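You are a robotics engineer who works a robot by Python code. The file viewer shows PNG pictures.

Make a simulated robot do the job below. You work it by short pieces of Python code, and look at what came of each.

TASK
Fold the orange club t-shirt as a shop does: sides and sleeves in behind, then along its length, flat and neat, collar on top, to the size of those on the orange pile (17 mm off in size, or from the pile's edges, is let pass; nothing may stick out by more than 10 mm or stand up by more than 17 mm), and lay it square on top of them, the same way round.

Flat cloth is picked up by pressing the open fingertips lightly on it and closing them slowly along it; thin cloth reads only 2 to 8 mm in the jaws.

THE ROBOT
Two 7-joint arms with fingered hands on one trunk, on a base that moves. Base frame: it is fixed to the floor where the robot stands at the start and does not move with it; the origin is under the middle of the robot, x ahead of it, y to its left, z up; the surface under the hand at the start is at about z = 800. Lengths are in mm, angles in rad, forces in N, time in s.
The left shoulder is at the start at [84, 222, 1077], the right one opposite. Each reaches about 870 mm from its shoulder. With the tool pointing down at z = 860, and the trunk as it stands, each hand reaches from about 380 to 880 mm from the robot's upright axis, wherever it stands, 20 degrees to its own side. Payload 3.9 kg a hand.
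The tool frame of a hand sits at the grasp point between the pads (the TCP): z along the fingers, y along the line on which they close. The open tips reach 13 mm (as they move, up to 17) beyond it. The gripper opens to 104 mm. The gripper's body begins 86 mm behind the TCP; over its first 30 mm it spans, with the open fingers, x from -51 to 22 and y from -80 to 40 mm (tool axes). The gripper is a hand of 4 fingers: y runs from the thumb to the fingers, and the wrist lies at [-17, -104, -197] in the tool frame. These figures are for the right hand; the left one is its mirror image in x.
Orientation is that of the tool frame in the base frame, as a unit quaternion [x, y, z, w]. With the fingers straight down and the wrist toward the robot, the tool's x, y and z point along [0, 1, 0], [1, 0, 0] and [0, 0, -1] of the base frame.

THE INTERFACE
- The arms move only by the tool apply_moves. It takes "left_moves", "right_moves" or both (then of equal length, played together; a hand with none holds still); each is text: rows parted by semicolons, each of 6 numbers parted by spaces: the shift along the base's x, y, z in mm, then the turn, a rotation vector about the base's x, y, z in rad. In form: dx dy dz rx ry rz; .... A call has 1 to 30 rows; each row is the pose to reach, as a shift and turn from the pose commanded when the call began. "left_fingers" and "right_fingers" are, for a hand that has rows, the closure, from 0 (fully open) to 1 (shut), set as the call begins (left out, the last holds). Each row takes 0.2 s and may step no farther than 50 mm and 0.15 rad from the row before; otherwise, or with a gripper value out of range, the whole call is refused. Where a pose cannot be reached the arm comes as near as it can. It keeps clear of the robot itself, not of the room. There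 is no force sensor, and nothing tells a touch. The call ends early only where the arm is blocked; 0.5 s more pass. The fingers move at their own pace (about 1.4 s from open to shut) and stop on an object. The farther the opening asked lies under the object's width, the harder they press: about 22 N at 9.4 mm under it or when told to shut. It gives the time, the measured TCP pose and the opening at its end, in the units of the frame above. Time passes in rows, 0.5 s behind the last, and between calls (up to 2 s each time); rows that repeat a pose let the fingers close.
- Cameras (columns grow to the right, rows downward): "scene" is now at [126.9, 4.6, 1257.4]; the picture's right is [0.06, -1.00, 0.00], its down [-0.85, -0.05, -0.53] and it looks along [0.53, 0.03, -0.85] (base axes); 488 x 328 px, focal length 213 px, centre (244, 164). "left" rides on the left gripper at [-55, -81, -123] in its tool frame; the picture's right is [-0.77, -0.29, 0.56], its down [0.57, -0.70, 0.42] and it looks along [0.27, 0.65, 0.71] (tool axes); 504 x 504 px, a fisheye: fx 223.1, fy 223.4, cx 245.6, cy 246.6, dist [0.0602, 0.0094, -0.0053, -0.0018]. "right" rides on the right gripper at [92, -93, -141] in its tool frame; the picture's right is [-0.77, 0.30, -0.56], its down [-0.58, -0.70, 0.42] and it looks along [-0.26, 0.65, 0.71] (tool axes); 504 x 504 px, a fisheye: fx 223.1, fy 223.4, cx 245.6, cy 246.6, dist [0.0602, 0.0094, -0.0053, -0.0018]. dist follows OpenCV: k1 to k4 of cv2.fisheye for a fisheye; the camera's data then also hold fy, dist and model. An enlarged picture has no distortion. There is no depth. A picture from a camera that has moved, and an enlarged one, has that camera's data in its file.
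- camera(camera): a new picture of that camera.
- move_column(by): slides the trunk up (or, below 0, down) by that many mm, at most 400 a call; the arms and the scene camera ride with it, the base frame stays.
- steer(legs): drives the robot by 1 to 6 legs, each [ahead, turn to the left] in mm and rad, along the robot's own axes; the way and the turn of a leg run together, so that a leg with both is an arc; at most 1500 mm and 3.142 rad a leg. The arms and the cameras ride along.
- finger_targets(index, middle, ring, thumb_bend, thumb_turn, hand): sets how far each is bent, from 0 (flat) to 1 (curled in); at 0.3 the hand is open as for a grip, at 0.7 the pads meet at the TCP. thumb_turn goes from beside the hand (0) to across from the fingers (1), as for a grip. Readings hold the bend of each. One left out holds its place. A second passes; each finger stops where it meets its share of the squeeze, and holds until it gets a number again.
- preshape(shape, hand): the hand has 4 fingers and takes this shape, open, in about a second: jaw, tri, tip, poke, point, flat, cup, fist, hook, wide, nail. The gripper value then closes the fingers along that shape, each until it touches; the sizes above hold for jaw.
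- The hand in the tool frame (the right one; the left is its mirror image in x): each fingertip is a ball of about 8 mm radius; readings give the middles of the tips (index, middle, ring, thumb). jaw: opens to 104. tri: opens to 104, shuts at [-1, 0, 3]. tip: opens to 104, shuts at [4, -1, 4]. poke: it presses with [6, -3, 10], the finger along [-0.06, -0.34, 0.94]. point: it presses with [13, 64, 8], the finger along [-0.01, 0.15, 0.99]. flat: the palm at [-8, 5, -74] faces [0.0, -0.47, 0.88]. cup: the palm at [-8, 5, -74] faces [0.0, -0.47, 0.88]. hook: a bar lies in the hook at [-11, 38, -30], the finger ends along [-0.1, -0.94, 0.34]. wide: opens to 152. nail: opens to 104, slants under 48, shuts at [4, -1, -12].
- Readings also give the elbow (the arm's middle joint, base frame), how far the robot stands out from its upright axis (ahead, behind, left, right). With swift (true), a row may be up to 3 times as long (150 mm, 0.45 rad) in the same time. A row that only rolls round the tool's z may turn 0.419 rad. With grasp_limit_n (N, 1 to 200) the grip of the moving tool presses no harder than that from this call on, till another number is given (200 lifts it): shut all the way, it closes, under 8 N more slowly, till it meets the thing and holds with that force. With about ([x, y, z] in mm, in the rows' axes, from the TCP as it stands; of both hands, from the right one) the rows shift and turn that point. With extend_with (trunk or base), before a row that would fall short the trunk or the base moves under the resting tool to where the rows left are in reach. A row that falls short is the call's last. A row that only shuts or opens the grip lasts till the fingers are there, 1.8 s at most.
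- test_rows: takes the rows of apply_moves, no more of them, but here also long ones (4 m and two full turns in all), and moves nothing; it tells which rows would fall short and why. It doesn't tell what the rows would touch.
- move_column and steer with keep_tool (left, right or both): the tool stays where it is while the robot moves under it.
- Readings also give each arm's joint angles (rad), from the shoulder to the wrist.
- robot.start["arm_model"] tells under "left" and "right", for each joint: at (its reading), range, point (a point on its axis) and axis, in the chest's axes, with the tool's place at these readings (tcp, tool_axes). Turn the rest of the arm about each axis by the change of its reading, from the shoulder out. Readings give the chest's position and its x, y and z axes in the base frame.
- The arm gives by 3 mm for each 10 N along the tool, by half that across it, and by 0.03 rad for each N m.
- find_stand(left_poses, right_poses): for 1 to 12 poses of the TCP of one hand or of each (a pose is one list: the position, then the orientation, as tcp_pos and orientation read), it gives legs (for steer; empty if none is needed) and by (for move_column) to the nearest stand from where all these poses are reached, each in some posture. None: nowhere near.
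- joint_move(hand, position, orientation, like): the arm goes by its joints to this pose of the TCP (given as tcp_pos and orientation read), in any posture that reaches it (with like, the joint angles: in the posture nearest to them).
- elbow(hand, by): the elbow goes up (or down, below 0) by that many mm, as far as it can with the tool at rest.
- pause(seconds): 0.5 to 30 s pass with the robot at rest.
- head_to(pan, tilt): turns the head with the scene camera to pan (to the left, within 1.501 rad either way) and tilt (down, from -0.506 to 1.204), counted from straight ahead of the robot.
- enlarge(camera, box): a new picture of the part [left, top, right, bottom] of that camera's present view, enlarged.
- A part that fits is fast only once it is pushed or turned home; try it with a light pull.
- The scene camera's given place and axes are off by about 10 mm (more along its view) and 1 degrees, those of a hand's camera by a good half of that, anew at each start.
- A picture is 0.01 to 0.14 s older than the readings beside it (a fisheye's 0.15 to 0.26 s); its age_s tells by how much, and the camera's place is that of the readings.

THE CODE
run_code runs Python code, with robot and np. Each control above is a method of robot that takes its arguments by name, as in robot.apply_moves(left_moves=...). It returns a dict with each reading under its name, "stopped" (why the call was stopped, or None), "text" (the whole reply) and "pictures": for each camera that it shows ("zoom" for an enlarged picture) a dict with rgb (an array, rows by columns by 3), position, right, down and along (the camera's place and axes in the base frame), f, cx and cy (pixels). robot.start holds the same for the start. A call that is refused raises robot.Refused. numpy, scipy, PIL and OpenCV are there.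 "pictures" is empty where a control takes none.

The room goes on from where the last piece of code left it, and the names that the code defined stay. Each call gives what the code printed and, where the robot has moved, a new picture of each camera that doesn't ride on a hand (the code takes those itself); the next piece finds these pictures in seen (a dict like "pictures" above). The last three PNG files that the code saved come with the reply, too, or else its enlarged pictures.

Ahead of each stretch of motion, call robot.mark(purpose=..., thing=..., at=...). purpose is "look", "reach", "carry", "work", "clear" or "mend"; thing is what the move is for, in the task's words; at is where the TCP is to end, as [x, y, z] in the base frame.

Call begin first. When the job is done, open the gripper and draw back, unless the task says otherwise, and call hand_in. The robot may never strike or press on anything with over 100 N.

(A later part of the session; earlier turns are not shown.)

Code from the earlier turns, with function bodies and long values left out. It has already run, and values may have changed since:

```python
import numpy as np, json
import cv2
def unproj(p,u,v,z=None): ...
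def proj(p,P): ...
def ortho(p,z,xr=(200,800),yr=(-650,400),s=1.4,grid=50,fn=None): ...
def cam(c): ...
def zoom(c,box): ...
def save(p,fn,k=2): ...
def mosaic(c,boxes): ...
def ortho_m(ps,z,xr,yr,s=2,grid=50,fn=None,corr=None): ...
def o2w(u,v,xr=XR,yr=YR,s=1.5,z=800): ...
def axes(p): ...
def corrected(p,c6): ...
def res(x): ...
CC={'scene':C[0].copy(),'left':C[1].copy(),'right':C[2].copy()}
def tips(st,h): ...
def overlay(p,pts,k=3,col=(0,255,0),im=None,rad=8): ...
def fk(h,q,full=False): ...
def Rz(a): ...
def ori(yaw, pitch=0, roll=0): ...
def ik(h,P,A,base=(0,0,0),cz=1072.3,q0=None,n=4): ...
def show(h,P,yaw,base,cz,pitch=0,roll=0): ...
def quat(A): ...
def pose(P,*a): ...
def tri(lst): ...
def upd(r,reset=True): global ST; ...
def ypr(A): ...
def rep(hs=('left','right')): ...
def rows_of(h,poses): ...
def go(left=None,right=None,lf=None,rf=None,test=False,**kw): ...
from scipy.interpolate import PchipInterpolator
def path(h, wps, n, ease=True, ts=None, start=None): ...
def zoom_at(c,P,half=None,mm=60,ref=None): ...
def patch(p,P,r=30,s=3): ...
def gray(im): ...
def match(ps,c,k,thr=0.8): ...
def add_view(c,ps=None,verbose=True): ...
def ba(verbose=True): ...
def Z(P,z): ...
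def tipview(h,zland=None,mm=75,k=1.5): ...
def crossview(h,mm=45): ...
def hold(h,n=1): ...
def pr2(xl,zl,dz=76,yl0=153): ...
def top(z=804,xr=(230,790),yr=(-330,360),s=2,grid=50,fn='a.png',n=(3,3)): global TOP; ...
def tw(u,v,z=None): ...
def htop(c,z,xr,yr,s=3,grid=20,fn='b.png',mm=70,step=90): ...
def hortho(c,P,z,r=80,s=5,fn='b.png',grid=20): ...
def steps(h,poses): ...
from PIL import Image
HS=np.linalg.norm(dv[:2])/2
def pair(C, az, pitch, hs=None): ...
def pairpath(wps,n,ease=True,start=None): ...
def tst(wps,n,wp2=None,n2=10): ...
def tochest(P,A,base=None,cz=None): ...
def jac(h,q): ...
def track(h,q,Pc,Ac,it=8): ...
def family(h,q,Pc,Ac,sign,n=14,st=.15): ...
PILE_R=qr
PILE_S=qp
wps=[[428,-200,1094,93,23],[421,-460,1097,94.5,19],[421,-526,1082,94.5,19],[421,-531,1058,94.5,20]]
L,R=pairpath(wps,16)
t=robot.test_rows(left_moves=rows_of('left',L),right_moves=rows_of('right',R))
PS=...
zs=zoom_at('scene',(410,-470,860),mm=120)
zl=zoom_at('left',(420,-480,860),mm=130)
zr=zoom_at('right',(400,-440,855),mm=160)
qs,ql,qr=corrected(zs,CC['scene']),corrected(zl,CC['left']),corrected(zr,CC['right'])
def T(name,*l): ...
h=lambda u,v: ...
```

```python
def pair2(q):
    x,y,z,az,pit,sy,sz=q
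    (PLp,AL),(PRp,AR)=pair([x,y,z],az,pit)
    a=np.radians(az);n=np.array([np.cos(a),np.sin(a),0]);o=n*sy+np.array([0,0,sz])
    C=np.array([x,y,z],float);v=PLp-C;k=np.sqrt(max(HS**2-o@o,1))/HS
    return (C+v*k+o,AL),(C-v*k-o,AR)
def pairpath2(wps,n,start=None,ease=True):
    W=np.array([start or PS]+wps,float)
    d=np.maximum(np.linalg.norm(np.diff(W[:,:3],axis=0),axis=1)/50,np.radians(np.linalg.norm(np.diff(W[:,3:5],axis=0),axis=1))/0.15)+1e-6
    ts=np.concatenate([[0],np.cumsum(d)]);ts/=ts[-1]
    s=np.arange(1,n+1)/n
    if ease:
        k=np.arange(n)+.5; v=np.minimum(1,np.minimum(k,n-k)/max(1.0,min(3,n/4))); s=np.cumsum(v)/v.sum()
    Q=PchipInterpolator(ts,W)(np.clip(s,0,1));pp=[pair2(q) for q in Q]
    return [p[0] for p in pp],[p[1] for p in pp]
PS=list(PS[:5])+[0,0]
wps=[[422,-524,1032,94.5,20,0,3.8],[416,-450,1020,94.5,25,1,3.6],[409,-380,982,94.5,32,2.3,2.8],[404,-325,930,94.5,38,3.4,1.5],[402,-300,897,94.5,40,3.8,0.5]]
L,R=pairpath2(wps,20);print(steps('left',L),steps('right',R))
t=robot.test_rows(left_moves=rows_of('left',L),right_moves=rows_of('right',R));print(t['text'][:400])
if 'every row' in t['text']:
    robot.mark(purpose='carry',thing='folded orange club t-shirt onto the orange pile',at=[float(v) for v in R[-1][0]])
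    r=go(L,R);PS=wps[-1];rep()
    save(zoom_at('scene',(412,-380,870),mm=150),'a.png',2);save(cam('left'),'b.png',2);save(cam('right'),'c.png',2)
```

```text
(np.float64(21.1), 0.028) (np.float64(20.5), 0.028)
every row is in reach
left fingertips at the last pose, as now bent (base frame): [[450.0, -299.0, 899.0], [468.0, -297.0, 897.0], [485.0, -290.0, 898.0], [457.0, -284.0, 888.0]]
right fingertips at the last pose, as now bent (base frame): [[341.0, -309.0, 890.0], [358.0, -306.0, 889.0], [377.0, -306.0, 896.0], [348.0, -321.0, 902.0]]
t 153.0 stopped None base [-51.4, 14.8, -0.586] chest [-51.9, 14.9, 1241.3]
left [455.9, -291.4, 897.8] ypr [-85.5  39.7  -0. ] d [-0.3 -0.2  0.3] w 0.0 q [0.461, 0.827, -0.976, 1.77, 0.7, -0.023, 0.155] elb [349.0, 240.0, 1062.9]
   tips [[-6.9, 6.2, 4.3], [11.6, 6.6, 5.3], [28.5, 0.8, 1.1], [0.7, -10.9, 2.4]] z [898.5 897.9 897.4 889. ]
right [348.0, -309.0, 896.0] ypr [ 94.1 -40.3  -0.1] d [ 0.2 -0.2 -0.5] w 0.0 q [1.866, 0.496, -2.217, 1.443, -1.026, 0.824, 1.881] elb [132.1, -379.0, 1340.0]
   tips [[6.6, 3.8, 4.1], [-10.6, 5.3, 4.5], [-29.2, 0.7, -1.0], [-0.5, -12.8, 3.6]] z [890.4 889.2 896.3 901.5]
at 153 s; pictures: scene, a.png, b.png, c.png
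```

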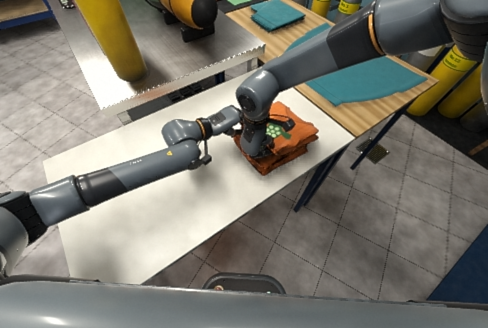

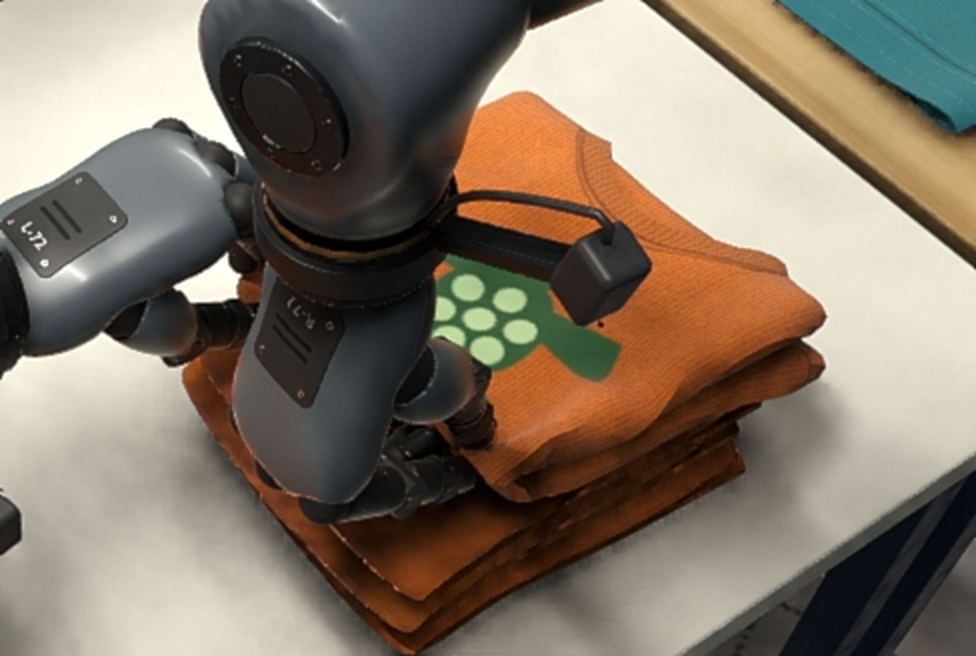

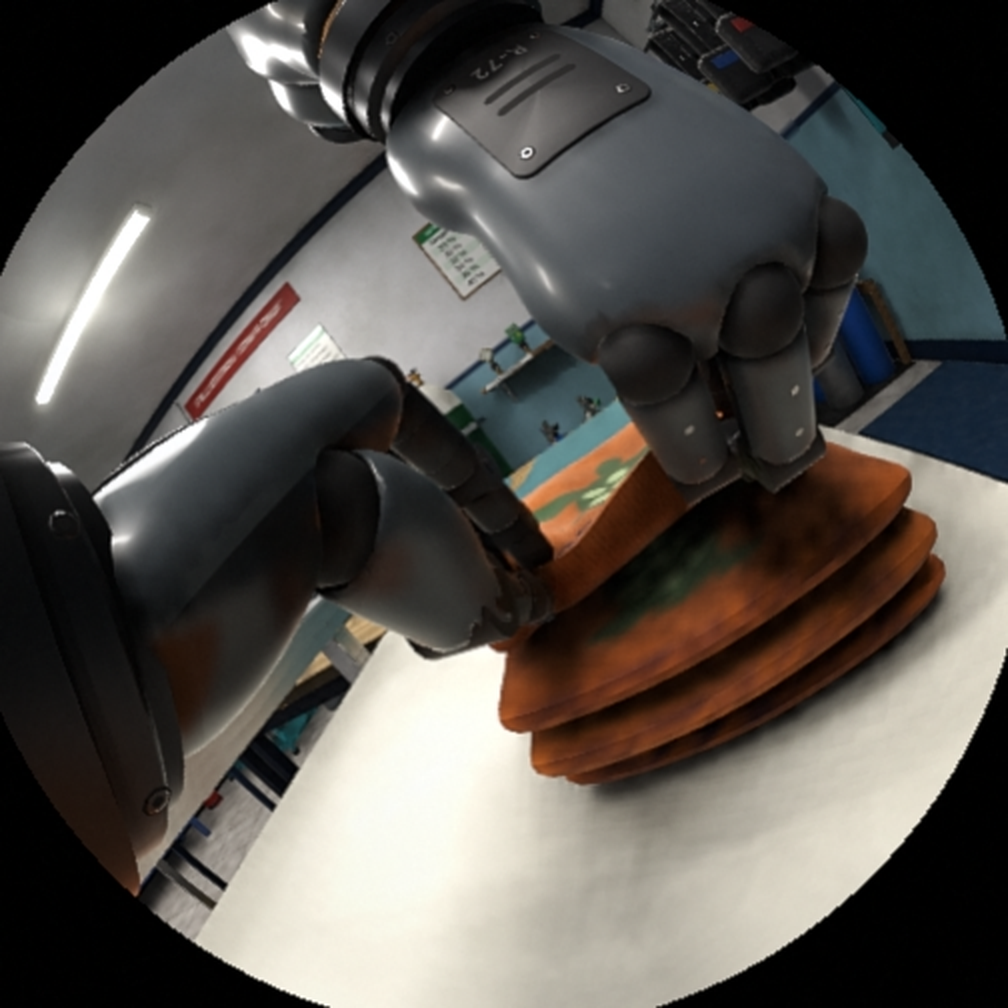

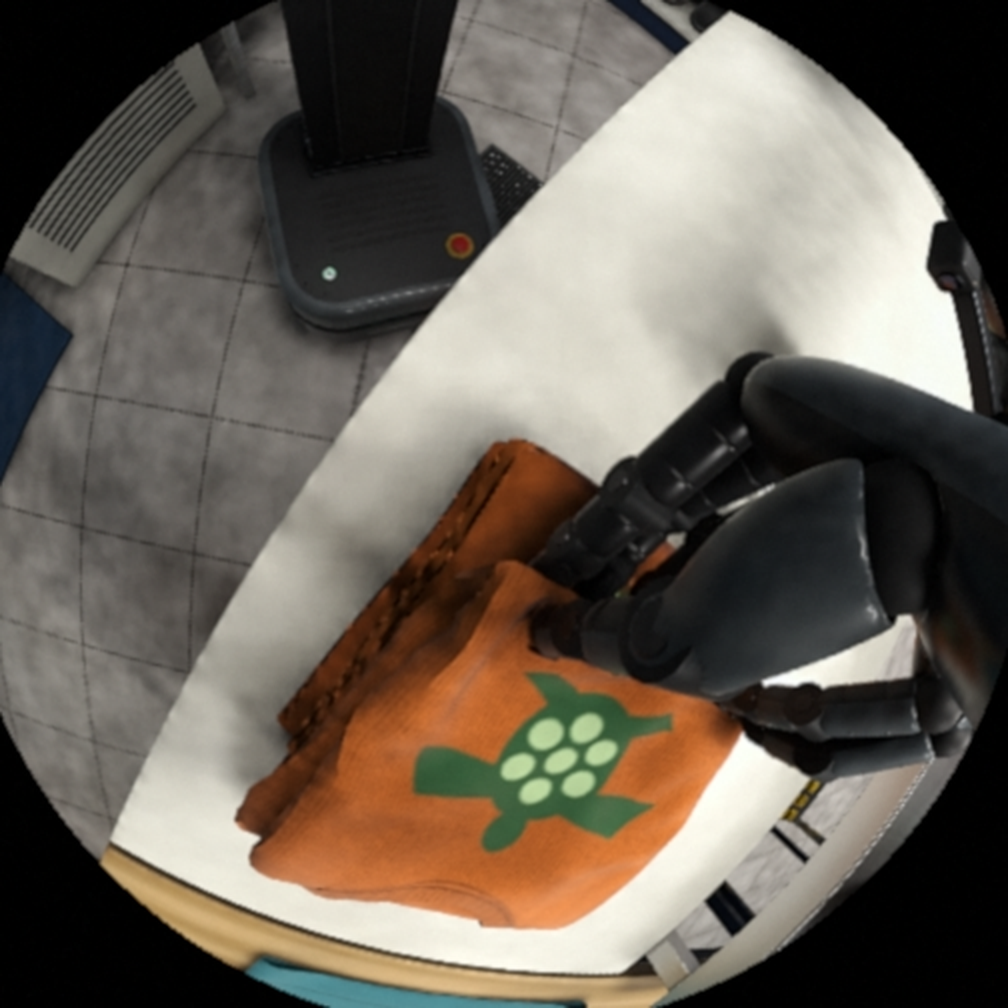

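```python
PILE=np.array([(314,-279),(312,-275),(340,-269),(400,-262),(450,-262),(483,-266),(488,-272),(498,-360),(509,-450),(505,-462),(482,-472),(472,-484),(455,-474),(420,-471),(395,-476),(371,-489),(358,-479),(329,-468),(322,-370),(314,-279)],float)
def draw_pile(fn,xr,yr,s):
    im=np.array(Image.open(fn).convert('RGB'))
    pts=np.array([((yr[1]-y)*s,(xr[1]-x)*s) for x,y in PILE]).astype(np.int32)
    cv2.polylines(im,[pts],False,(0,255,255),1);Image.fromarray(im).save(fn)
XR,YR=(270,570),(-560,-220)
zr=zoom_at('right',(400,-410,875),mm=150);qr=corrected(zr,CC['right']);print(qr['position'].round())
ortho_m([corrected(cam('right'),CC['right']),qr],875,XR,YR,3,20,'a.png');draw_pile('a.png',XR,YR,3)
top(z=875,xr=XR,yr=YR,s=3,grid=20,fn='b.png');draw_pile('b.png',XR,YR,3)
save(zr,'c.png',2)
```

```text
[ 269. -308. 1024.]
at 153 s; pictures: a.png, b.png, c.png
```

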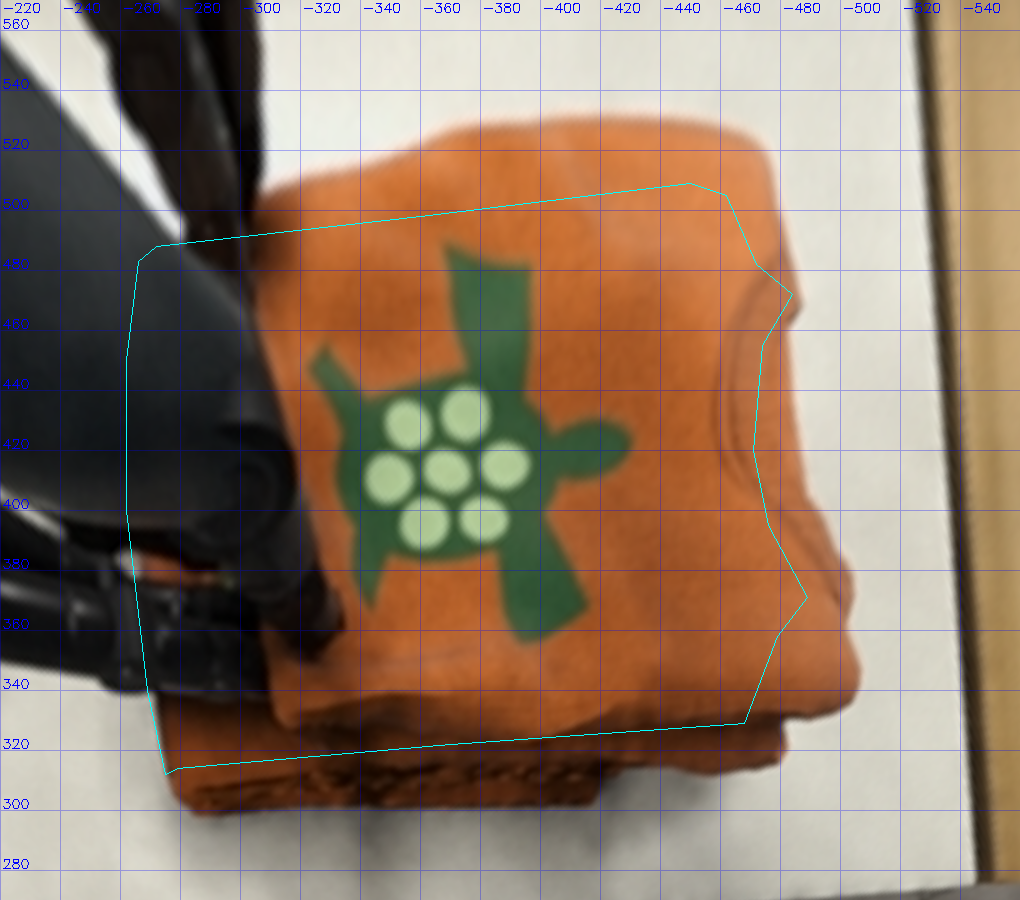

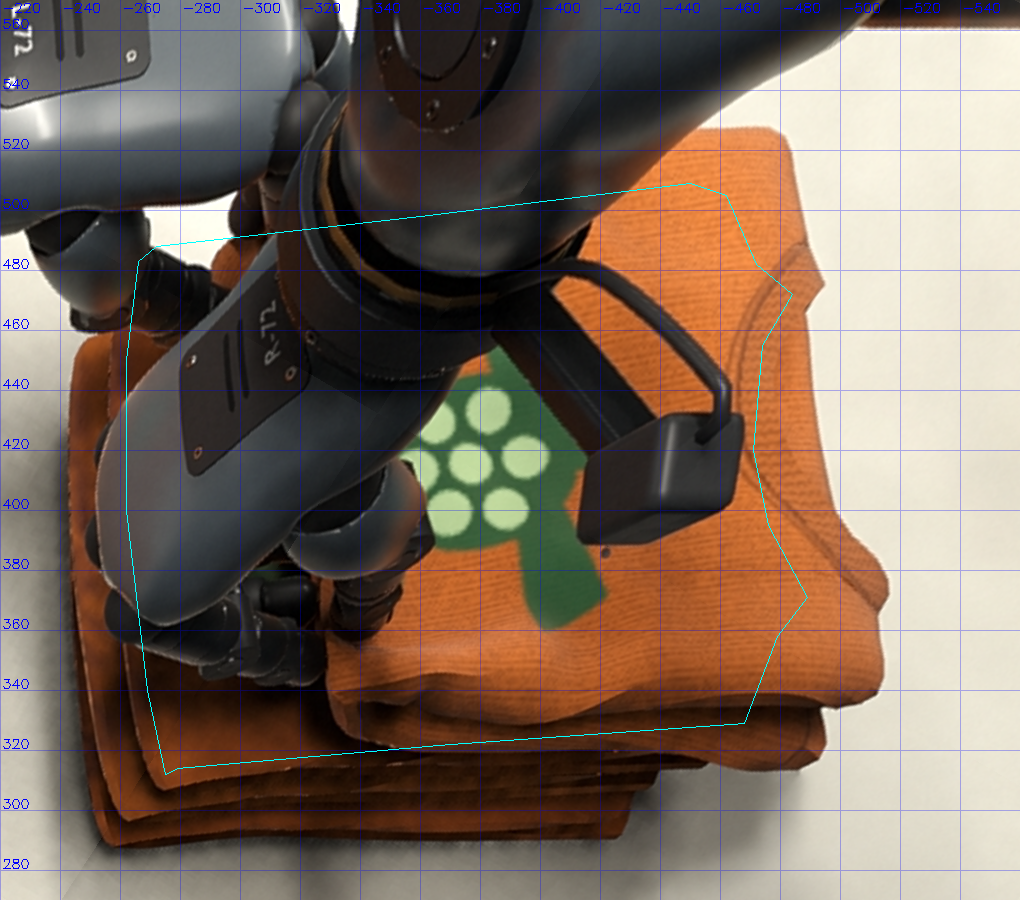

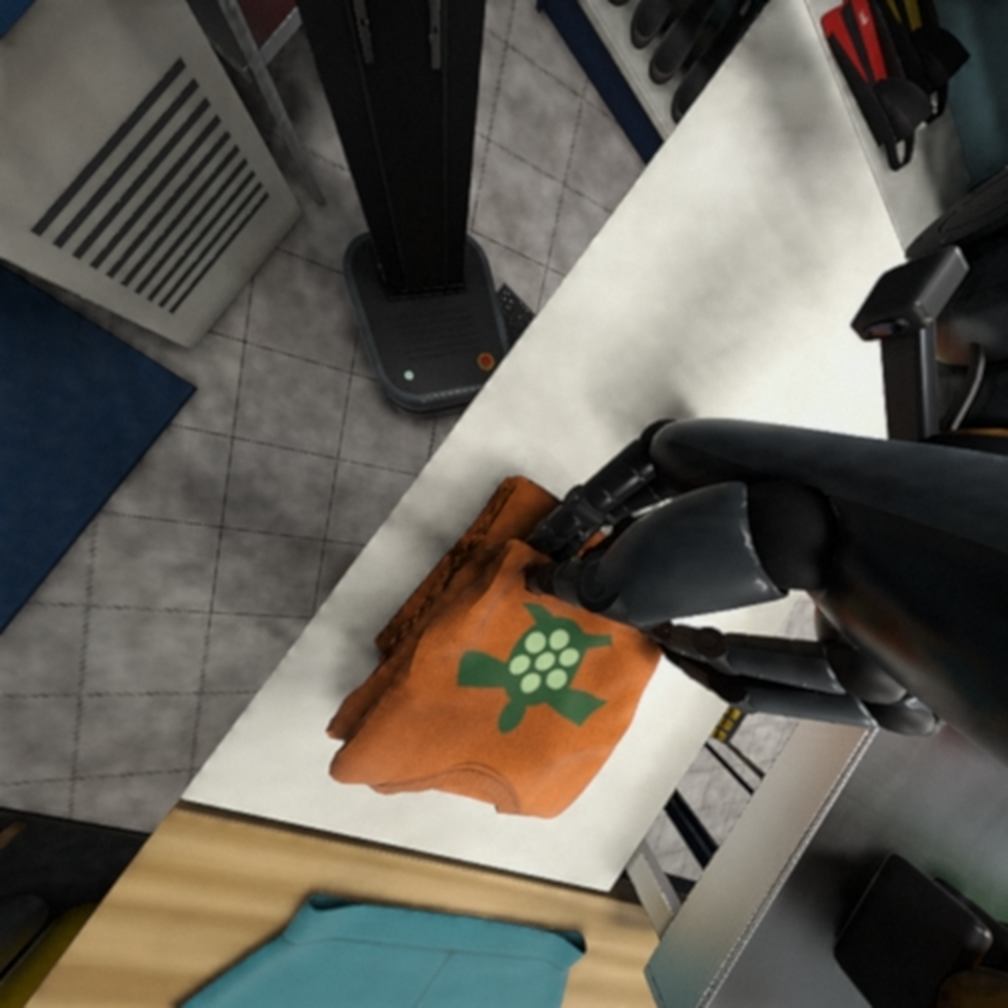

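```python
zs=zoom_at('scene',(335,-440,865),mm=70);zr=zoom_at('right',(335,-440,865),mm=70);zs2=zoom_at('scene',(470,-470,870),mm=70)
save(zs,'a.png',2);save(zr,'b.png',2);save(zs2,'c.png',2)
qs,qr,qs2=corrected(zs,CC['scene']),corrected(zr,CC['right']),corrected(zs2,CC['scene'])
```

```text
at 153 s; pictures: a.png, b.png, c.png
```

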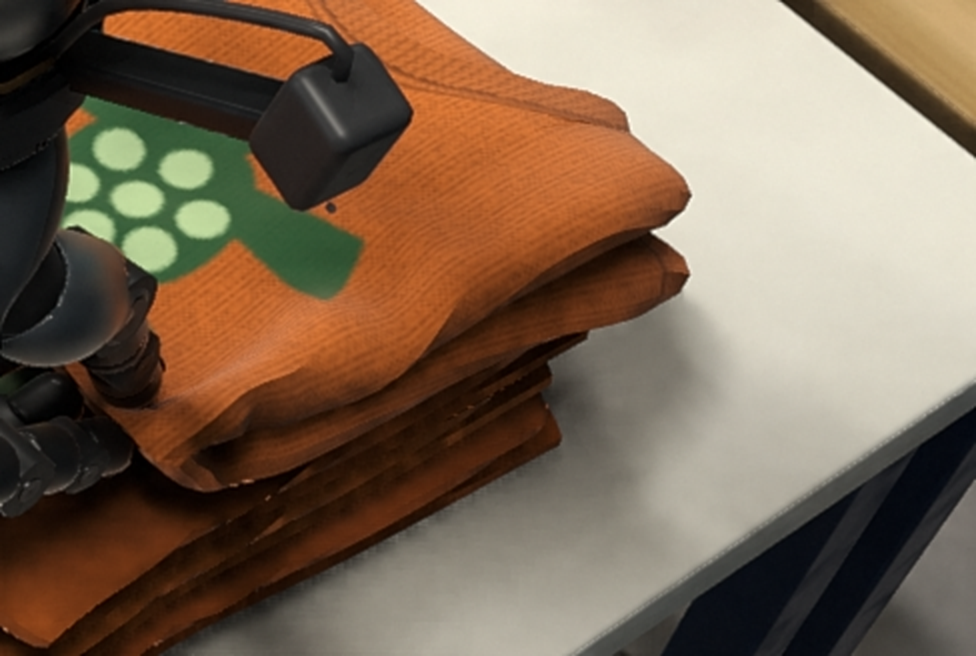

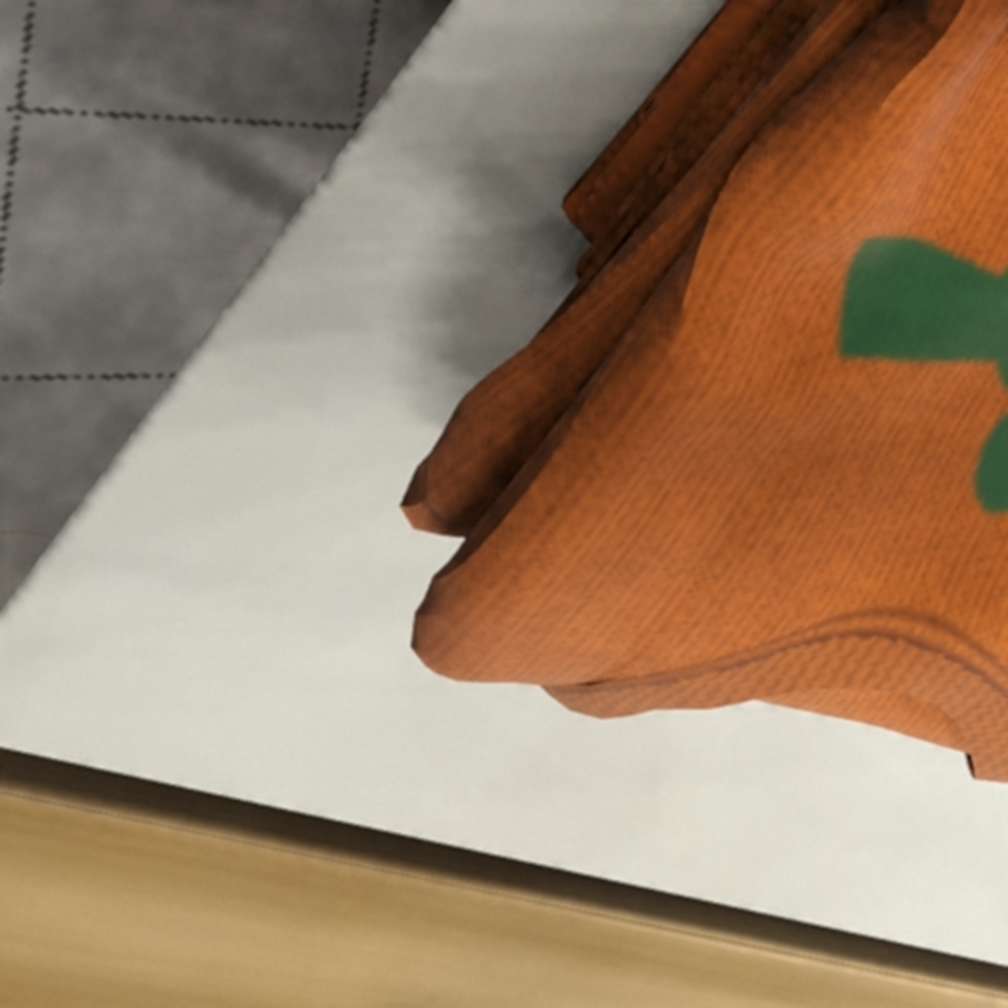

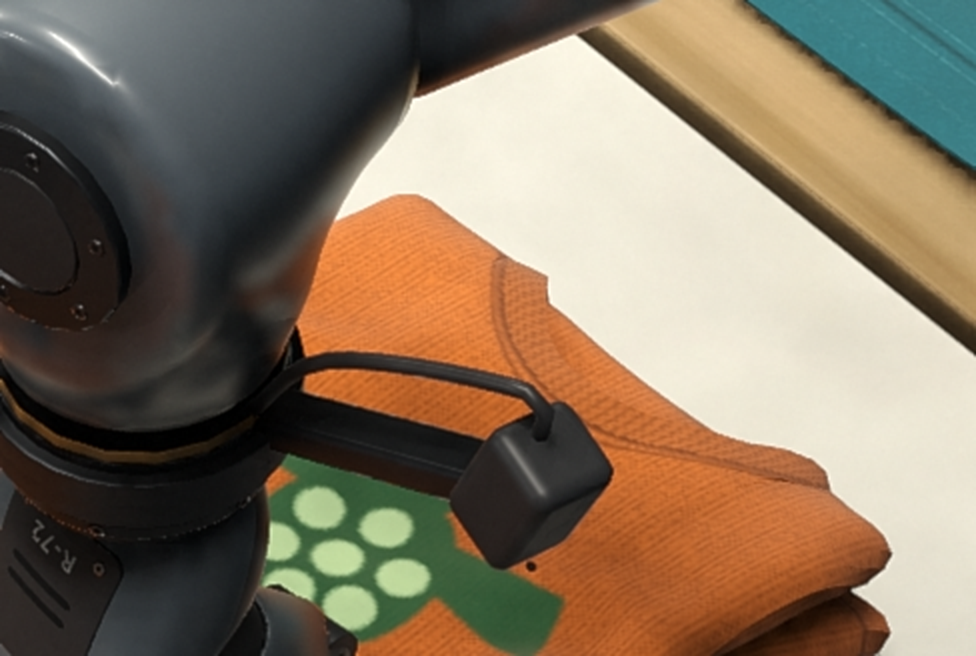

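```python
for z in (803,810,820):
    print(z,unproj(qs,*h(560,443),z).round(1),unproj(qr,*h(563,207),z).round(1))
print('pile top shirt low corner')
for z in (840,845,850):
    print(z,unproj(qs,*h(587,338),z).round(1))
for nm,a,b in (('hem',(690,273),(402,507)),('shoulder',(691,195),(413,647)),('flipper',(362,242),(842,355)),('collar notch',(630,132),(541,686))):
    for z in (850,860,870,880): print(nm,z,unproj(qs,*h(*a),z).round(1),unproj(qr,*h(*b),z).round(1))
for z in (840,850,860,870): print('far collar',z,unproj(qs2,*h(547,276),z).round(1),unproj(qr,*h(975,777),z).round(1), 'far sh',unproj(qs2,*h(415,196),z).round(1))
```

```text
803 [ 321.1 -474.5  803. ] [ 318.7 -470.5  803. ]
810 [ 318.1 -469.8  810. ] [ 317.1 -465.3  810. ]
820 [ 313.9 -462.9  820. ] [ 314.9 -458.   820. ]
pile top shirt low corner
840 [ 330.4 -479.8  840. ]
845 [ 328.1 -476.1  845. ]
850 [ 325.8 -472.5  850. ]
hem 850 [ 329.2 -513.3  850. ] [ 324.2 -508.9  850. ]
hem 860 [ 324.5 -505.3  860. ] [ 321.  -497.3  860. ]
hem 870 [ 319.8 -497.2  870. ] [ 317.8 -485.8  870. ]
hem 880 [ 315.1 -489.2  880. ] [ 314.7 -474.3  880. ]
shoulder 850 [ 351.5 -533.1  850. ] [ 347.4 -536.6  850. ]
shoulder 860 [ 346.4 -524.7  860. ] [ 342.9 -523.5  860. ]
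shoulder 870 [ 341.3 -516.3  870. ] [ 338.4 -510.3  870. ]
shoulder 880 [ 336.3 -507.9  880. ] [ 333.9 -497.2  880. ]
flipper 850 [ 385.8 -438.6  850. ] [ 385.3 -434.6  850. ]
flipper 860 [ 380.1 -431.9  860. ] [ 378.6 -427.3  860. ]
flipper 870 [ 374.5 -425.2  870. ] [ 371.9 -420.   870. ]
flipper 880 [ 368.8 -418.4  880. ] [ 365.2 -412.8  880. ]
collar notch 850 [ 379.5 -533.7  850. ] [ 378.9 -534.9  850. ]
collar notch 860 [ 373.9 -525.3  860. ] [ 372.6 -521.9  860. ]
collar notch 870 [ 368.4 -516.9  870. ] [ 366.2 -508.9  870. ]
collar notch 880 [ 362.8 -508.5  880. ] [ 359.9 -495.8  880. ]
far collar 840 [ 502.1 -523.1  840. ] [ 515.8 -529.3  840. ] far sh [ 553.9 -507.8  840. ]
far collar 850 [ 494.6 -515.   850. ] [ 502.4 -517.3  850. ] far sh [ 545.5 -500.   850. ]
far collar 860 [ 487.  -506.9  860. ] [ 489.  -505.2  860. ] far sh [ 537.  -492.2  860. ]
far collar 870 [ 479.4 -498.8  870. ] [ 475.6 -493.2  870. ] far sh [ 528.5 -484.4  870. ]
at 153 s; pictures: none, as the robot has not moved
```

```python
wps=[[400,-285,891,94.5,40,3.1,0.3],[399,-275,880,94.5,40,2.6,0.3]]
L,R=pairpath2(wps,7);print(steps('left',L),steps('right',R))
robot.mark(purpose='carry',thing='folded orange club t-shirt onto the orange pile',at=[float(v) for v in R[-1][0]])
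r=go(L,R);PS=wps[-1];rep()
XR,YR=(270,570),(-540,-220)
ortho_m([corrected(cam('right'),CC['right']),corrected(zoom_at('right',(360,-380,875),mm=80),CC['right'])],875,XR,YR,3,20,'a.png');draw_pile('a.png',XR,YR,3)
save(zoom_at('scene',(412,-380,870),mm=130),'b.png',2);save(zoom_at('left',(410,-275,865),mm=95),'c.png',2)
```

```text
(np.float64(5.7), 0.0) (np.float64(6.1), 0.0)
t 154.7 stopped None base [-51.4, 14.8, -0.586] chest [-52.4, 14.8, 1241.2]
left [453.2, -268.2, 882.7] ypr [-85.7  40.1   0.1] d [-0.2 -0.8  2.4] w 0.0 q [0.419, 0.878, -0.993, 1.785, 0.696, 0.044, 0.145] elb [344.0, 256.9, 1066.1]
   tips [[-6.9, 6.2, 4.3], [10.7, 6.4, 6.2], [28.5, 0.8, 1.1], [0.7, -10.9, 2.4]] z [883.4 882.1 882.4 873.8]
right [344.2, -283.2, 879.1] ypr [ 94.2 -40.3  -0.2] d [-0.4 -0.6 -0.6] w 0.0 q [1.869, 0.419, -2.238, 1.443, -1.016, 0.782, 1.941] elb [145.2, -362.2, 1334.0]
   tips [[6.6, 3.8, 4.1], [-10.6, 5.3, 4.5], [-29.2, 0.7, -1.0], [-0.5, -12.8, 3.6]] z [873.5 872.3 879.5 884.6]
at 155 s; pictures: scene, a.png, b.png, c.png
```

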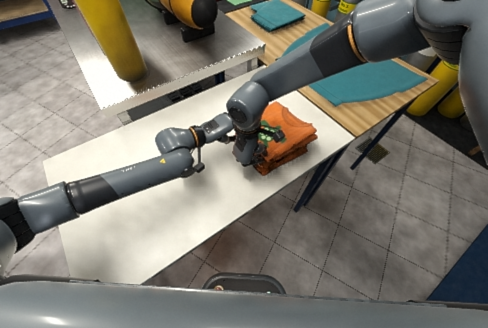

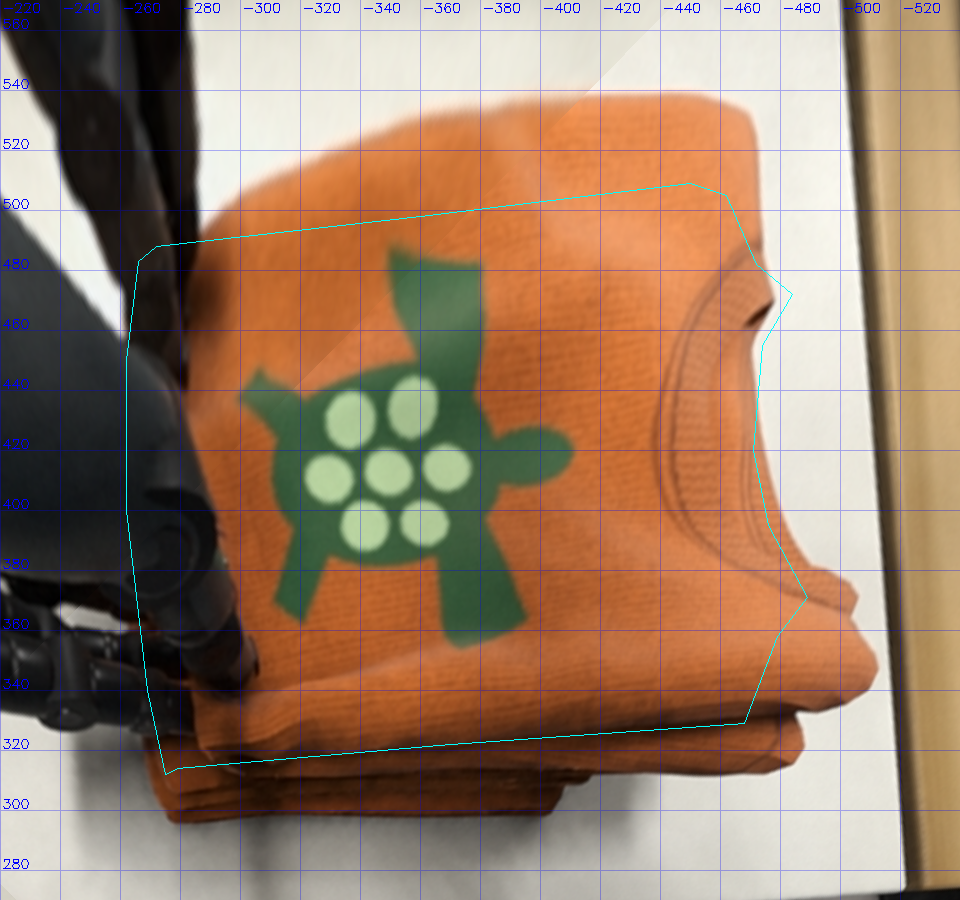

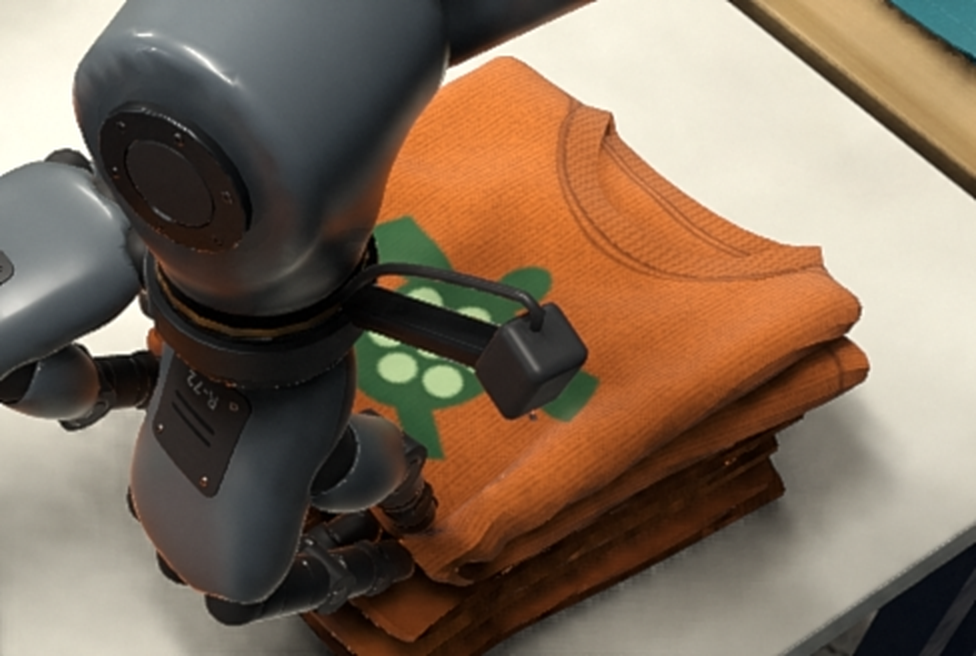

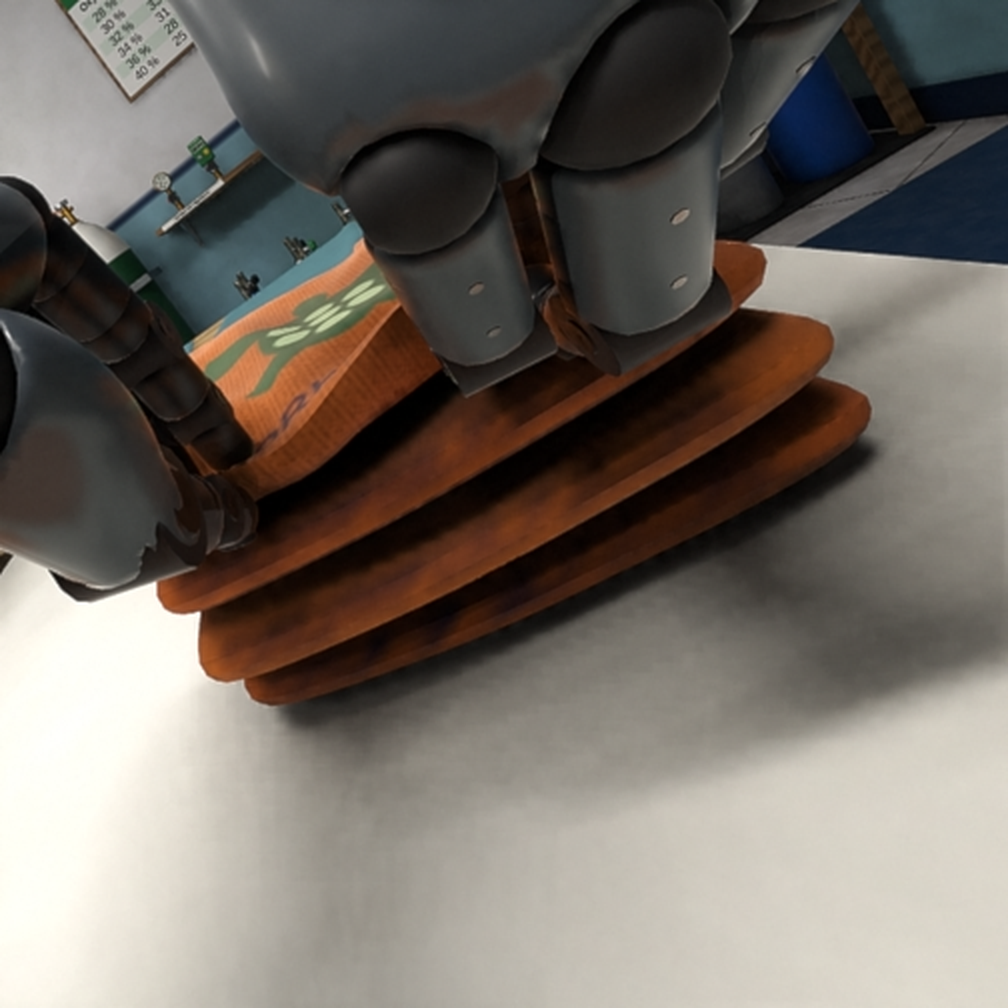

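```python
zs=zoom_at('scene',(400,-450,875),mm=90);zr=zoom_at('right',(340,-455,875),mm=60);zr2=zoom_at('right',(470,-440,880),mm=70)
save(zs,'a.png',2);save(zr,'b.png',2);save(zr2,'c.png',2)
qs,qr,qr2=corrected(zs,CC['scene']),corrected(zr,CC['right']),corrected(zr2,CC['right'])
```

```text
at 155 s; pictures: a.png, b.png, c.png
```

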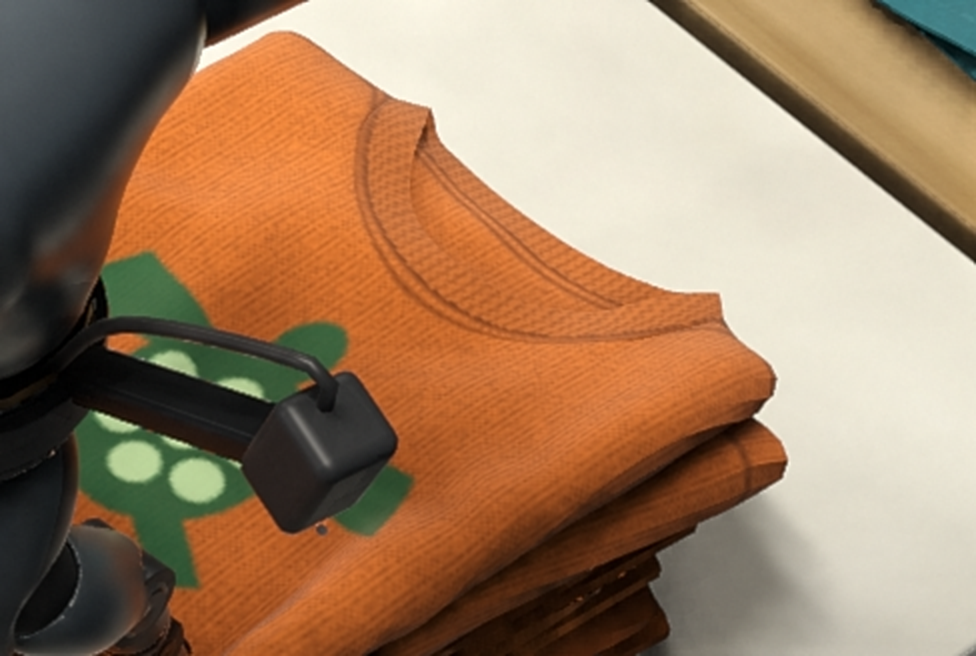

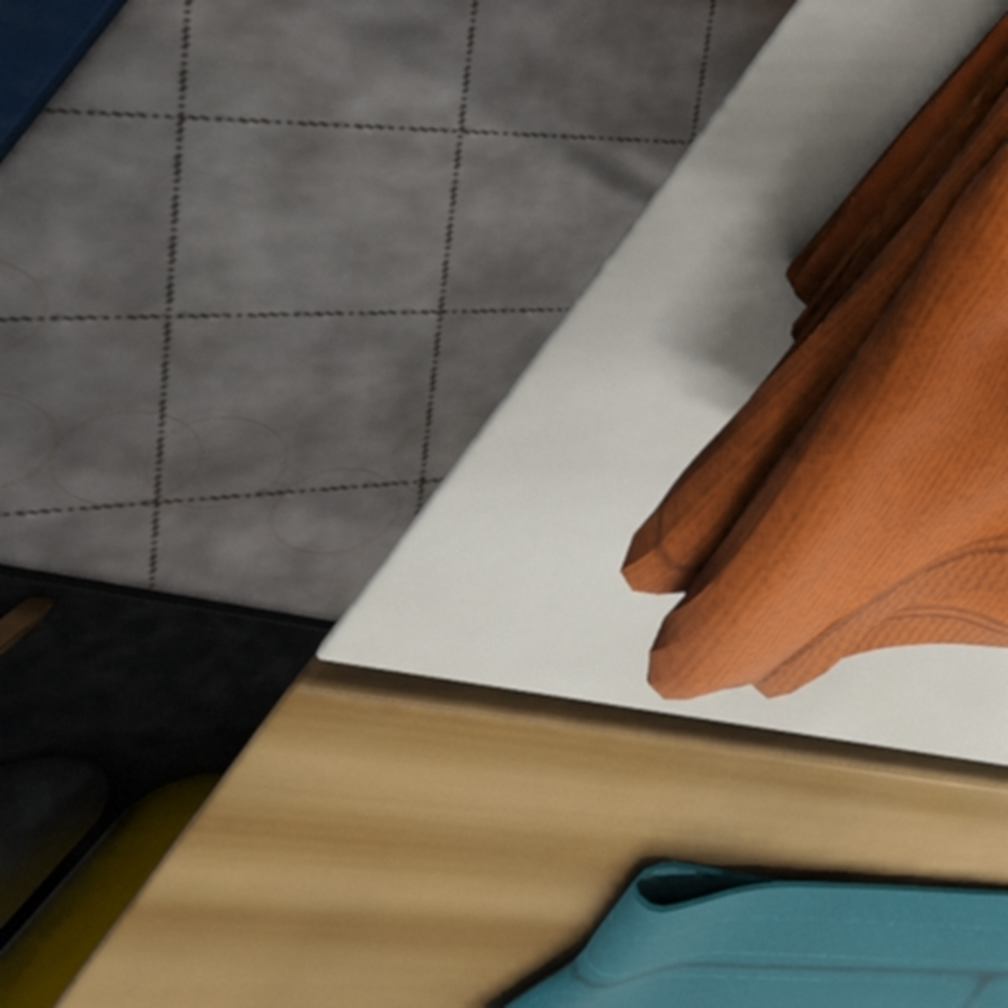

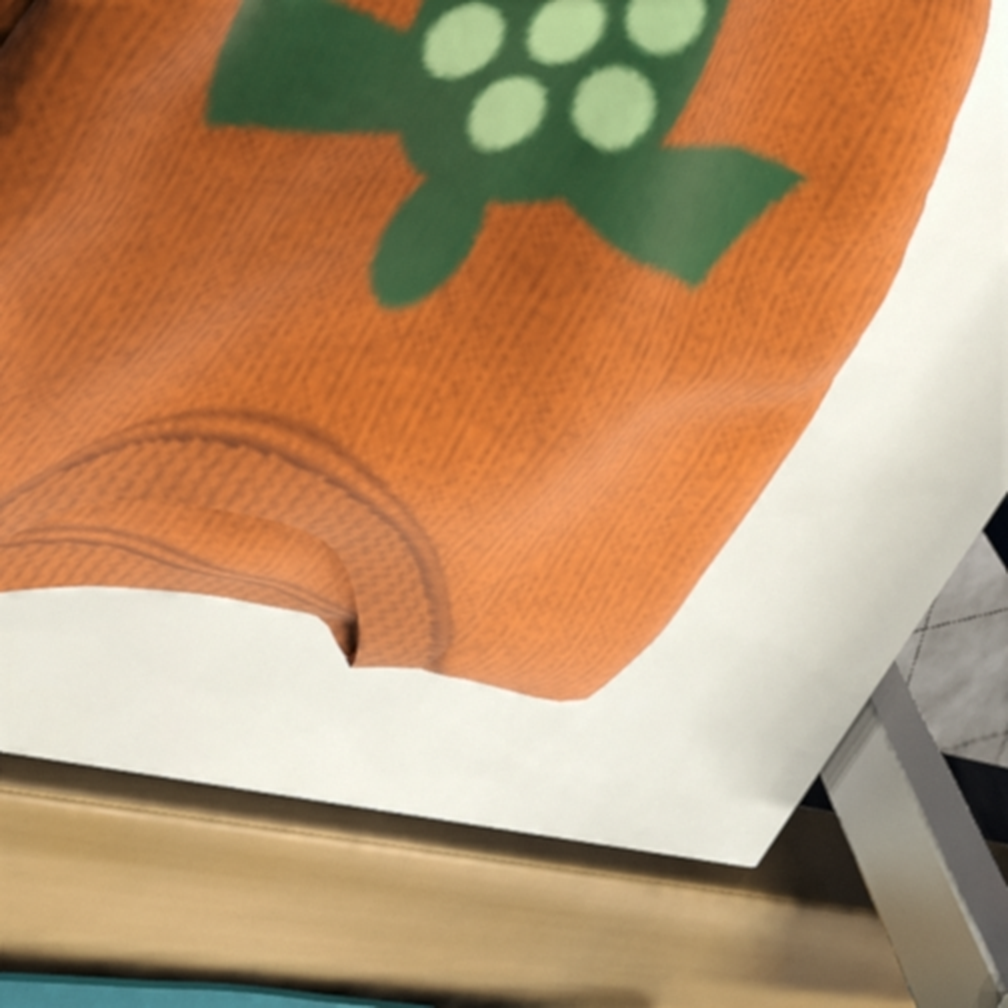

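```python
def biased(q,b):
    q=dict(q);q['position']=q['position']+np.array(b,float);return q
print('ref',unproj(qs,*h(668,637),803).round(1),unproj(qr,*h(786,273),803).round(1))
b=unproj(qr,*h(786,273),803)-unproj(qs,*h(668,637),803);qb=biased(qs,b);print(b)
T('hem',(qb,(787,462)),(qr,(622,571)))
T('hem top',(qb,(757,420)),(qr,(684,592)))
T('ns',(qb,(776,380)),(qr,(649,681)))
T('nt',(qb,(719,294)),(qr,(770,697)))
T('ft',(qb,(430,108)),(qr2,(352,666)))
T('fs',(qb,(287,31)),(qr2,(585,699)))
T('head',(qb,(346,335)),(qr2,(388,309)))
T('far flipper',(qb,(150,252)),(qr2,(697,289)))
T('near flipper',(qb,(414,481)),(qr2,(207,122)))
T('dot',(qb,(197,479)),(qr2,(463,40)))
```

```text
ref [ 320.7 -474.1  803. ] [ 317.2 -469.4  803. ]
[-3.54610552  4.6464307   0.        ]
hem [ 317.1 -488.4  872.6] [0.4 0.4]
hem top [ 335.2 -494.2  869. ] [0. 0.]
ns [ 337.  -498.1  881.5] [0.3 0.3]
nt [ 376.9 -515.8  869.1] [0.4 0.4]
ft [ 483.2 -490.7  866.6] [0.2 0.2]
fs [ 521.4 -462.   880.4] [0.1 0.1]
head [ 408.4 -401.4  885.5] [0.4 0.4]
far flipper [ 458.7 -369.4  889.7] [0.2 0.2]
near flipper [ 358.8 -389.5  882. ] [0. 0.]
dot [ 393.9 -352.1  874.8] [8.1 8.1]
at 155 s; pictures: none, as the robot has not moved
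```

```python
wps=[[397,-266,882,94.5,40,4.4,0.8]]
L,R=pairpath2(wps,3,ease=False)
robot.mark(purpose='carry',thing='folded orange club t-shirt onto the orange pile',at=[float(v) for v in R[-1][0]])
r=go(L,R);PS=wps[-1];rep()
wps=[[397,-263,883,94.5,40,4.4,0.8],[396,-256,883,94.5,39,4.4,0.8],[394,-238,888,94.5,35,4.4,0.8],[394,-228,925,94.5,26,4.4,0.8],[394,-222,975,94.5,15,4.4,0.8]]
L=[];R=[]
for w in wps[:2]:
    a,b=pair2(w);L.append(a);R.append(b)
L2,R2=pairpath2(wps[2:],7,start=wps[1]);L+=L2;R+=R2
print(steps('left',L),steps('right',R))
t=robot.test_rows(left_moves=rows_of('left',L),right_moves=rows_of('right',R));print(t['text'][:200])
if 'every row' in t['text']:
    robot.mark(purpose='clear',thing='folded orange club t-shirt',at=[float(v) for v in R[-1][0]])
    r=go(L,R,lf=0.8,rf=0.8);PS=wps[-1];rep()
    save(zoom_at('scene',(412,-380,870),mm=130),'a.png',2);save(zoom_at('left',(410,-340,865),mm=130),'b.png',2);save(zoom_at('right',(400,-370,870),mm=130),'c.png',2)
```

```text
t 155.8 stopped None base [-51.4, 14.8, -0.584] chest [-52.2, 15.0, 1241.1]
left [451.1, -257.1, 883.8] ypr [-85.5  40.    0.1] d [-0.  -0.5  1. ] w 0.0 q [0.393, 0.906, -0.983, 1.817, 0.691, 0.045, 0.147] elb [342.1, 266.9, 1068.9]
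   tips [[-6.9, 6.2, 4.3], [10.7, 6.4, 6.2], [28.5, 0.8, 1.1], [0.7, -10.9, 2.4]] z [884.5 883.2 883.5 875. ]
right [343.0, -275.3, 881.2] ypr [ 94.2 -40.3  -0.2] d [0.1 0.1 0. ] w 0.0 q [1.88, 0.41, -2.232, 1.454, -1.018, 0.78, 1.962] elb [146.0, -358.1, 1337.1]
   tips [[6.6, 3.8, 4.1], [-10.6, 5.3, 4.5], [-29.2, 0.7, -1.0], [-0.5, -12.8, 3.6]] z [875.6 874.4 881.6 886.7]
(np.float64(21.3), 0.079) (np.float64(21.3), 0.079)
every row is in reach
left fingertips at the last pose, as now bent (base frame): [[442.0, -220.0, 974.0], [460.0, -219.0, 972.0], [477.0, -212.0, 975.0], [448.0, -203.0, 970.0]]
right fingertips at t
t 158.1 stopped None base [-51.4, 14.8, -0.586] chest [-51.7, 15.1, 1241.1]
left [448.1, -212.2, 976.2] ypr [-85.4  14.9  -0. ] d [-0.   0.4  0.4] w 20.9 q [0.709, 1.23, -0.995, 2.173, 0.991, -0.548, 0.302] elb [391.0, 284.1, 1180.0]
   tips [[-8.1, 18.2, 4.8], [11.3, 18.4, 3.8], [30.5, 17.8, 1.4], [-0.5, -19.0, 1.7]] z [976.3 977.3 979.4 969.7]
right [339.9, -231.3, 974.2] ypr [ 94.6 -15.3   0. ] d [0.  0.1 0. ] w 22.0 q [1.785, 0.73, -1.962, 1.564, -0.747, 0.941, 1.649] elb [87.1, -427.9, 1338.0]
   tips [[8.2, 18.3, 3.9], [-10.9, 17.2, 4.4], [-31.6, 18.4, 0.6], [0.0, -19.3, 2.6]] z [965.6 965.4 968.7 976.8]
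at 158 s; pictures: scene, a.png, b.png, c.png
```

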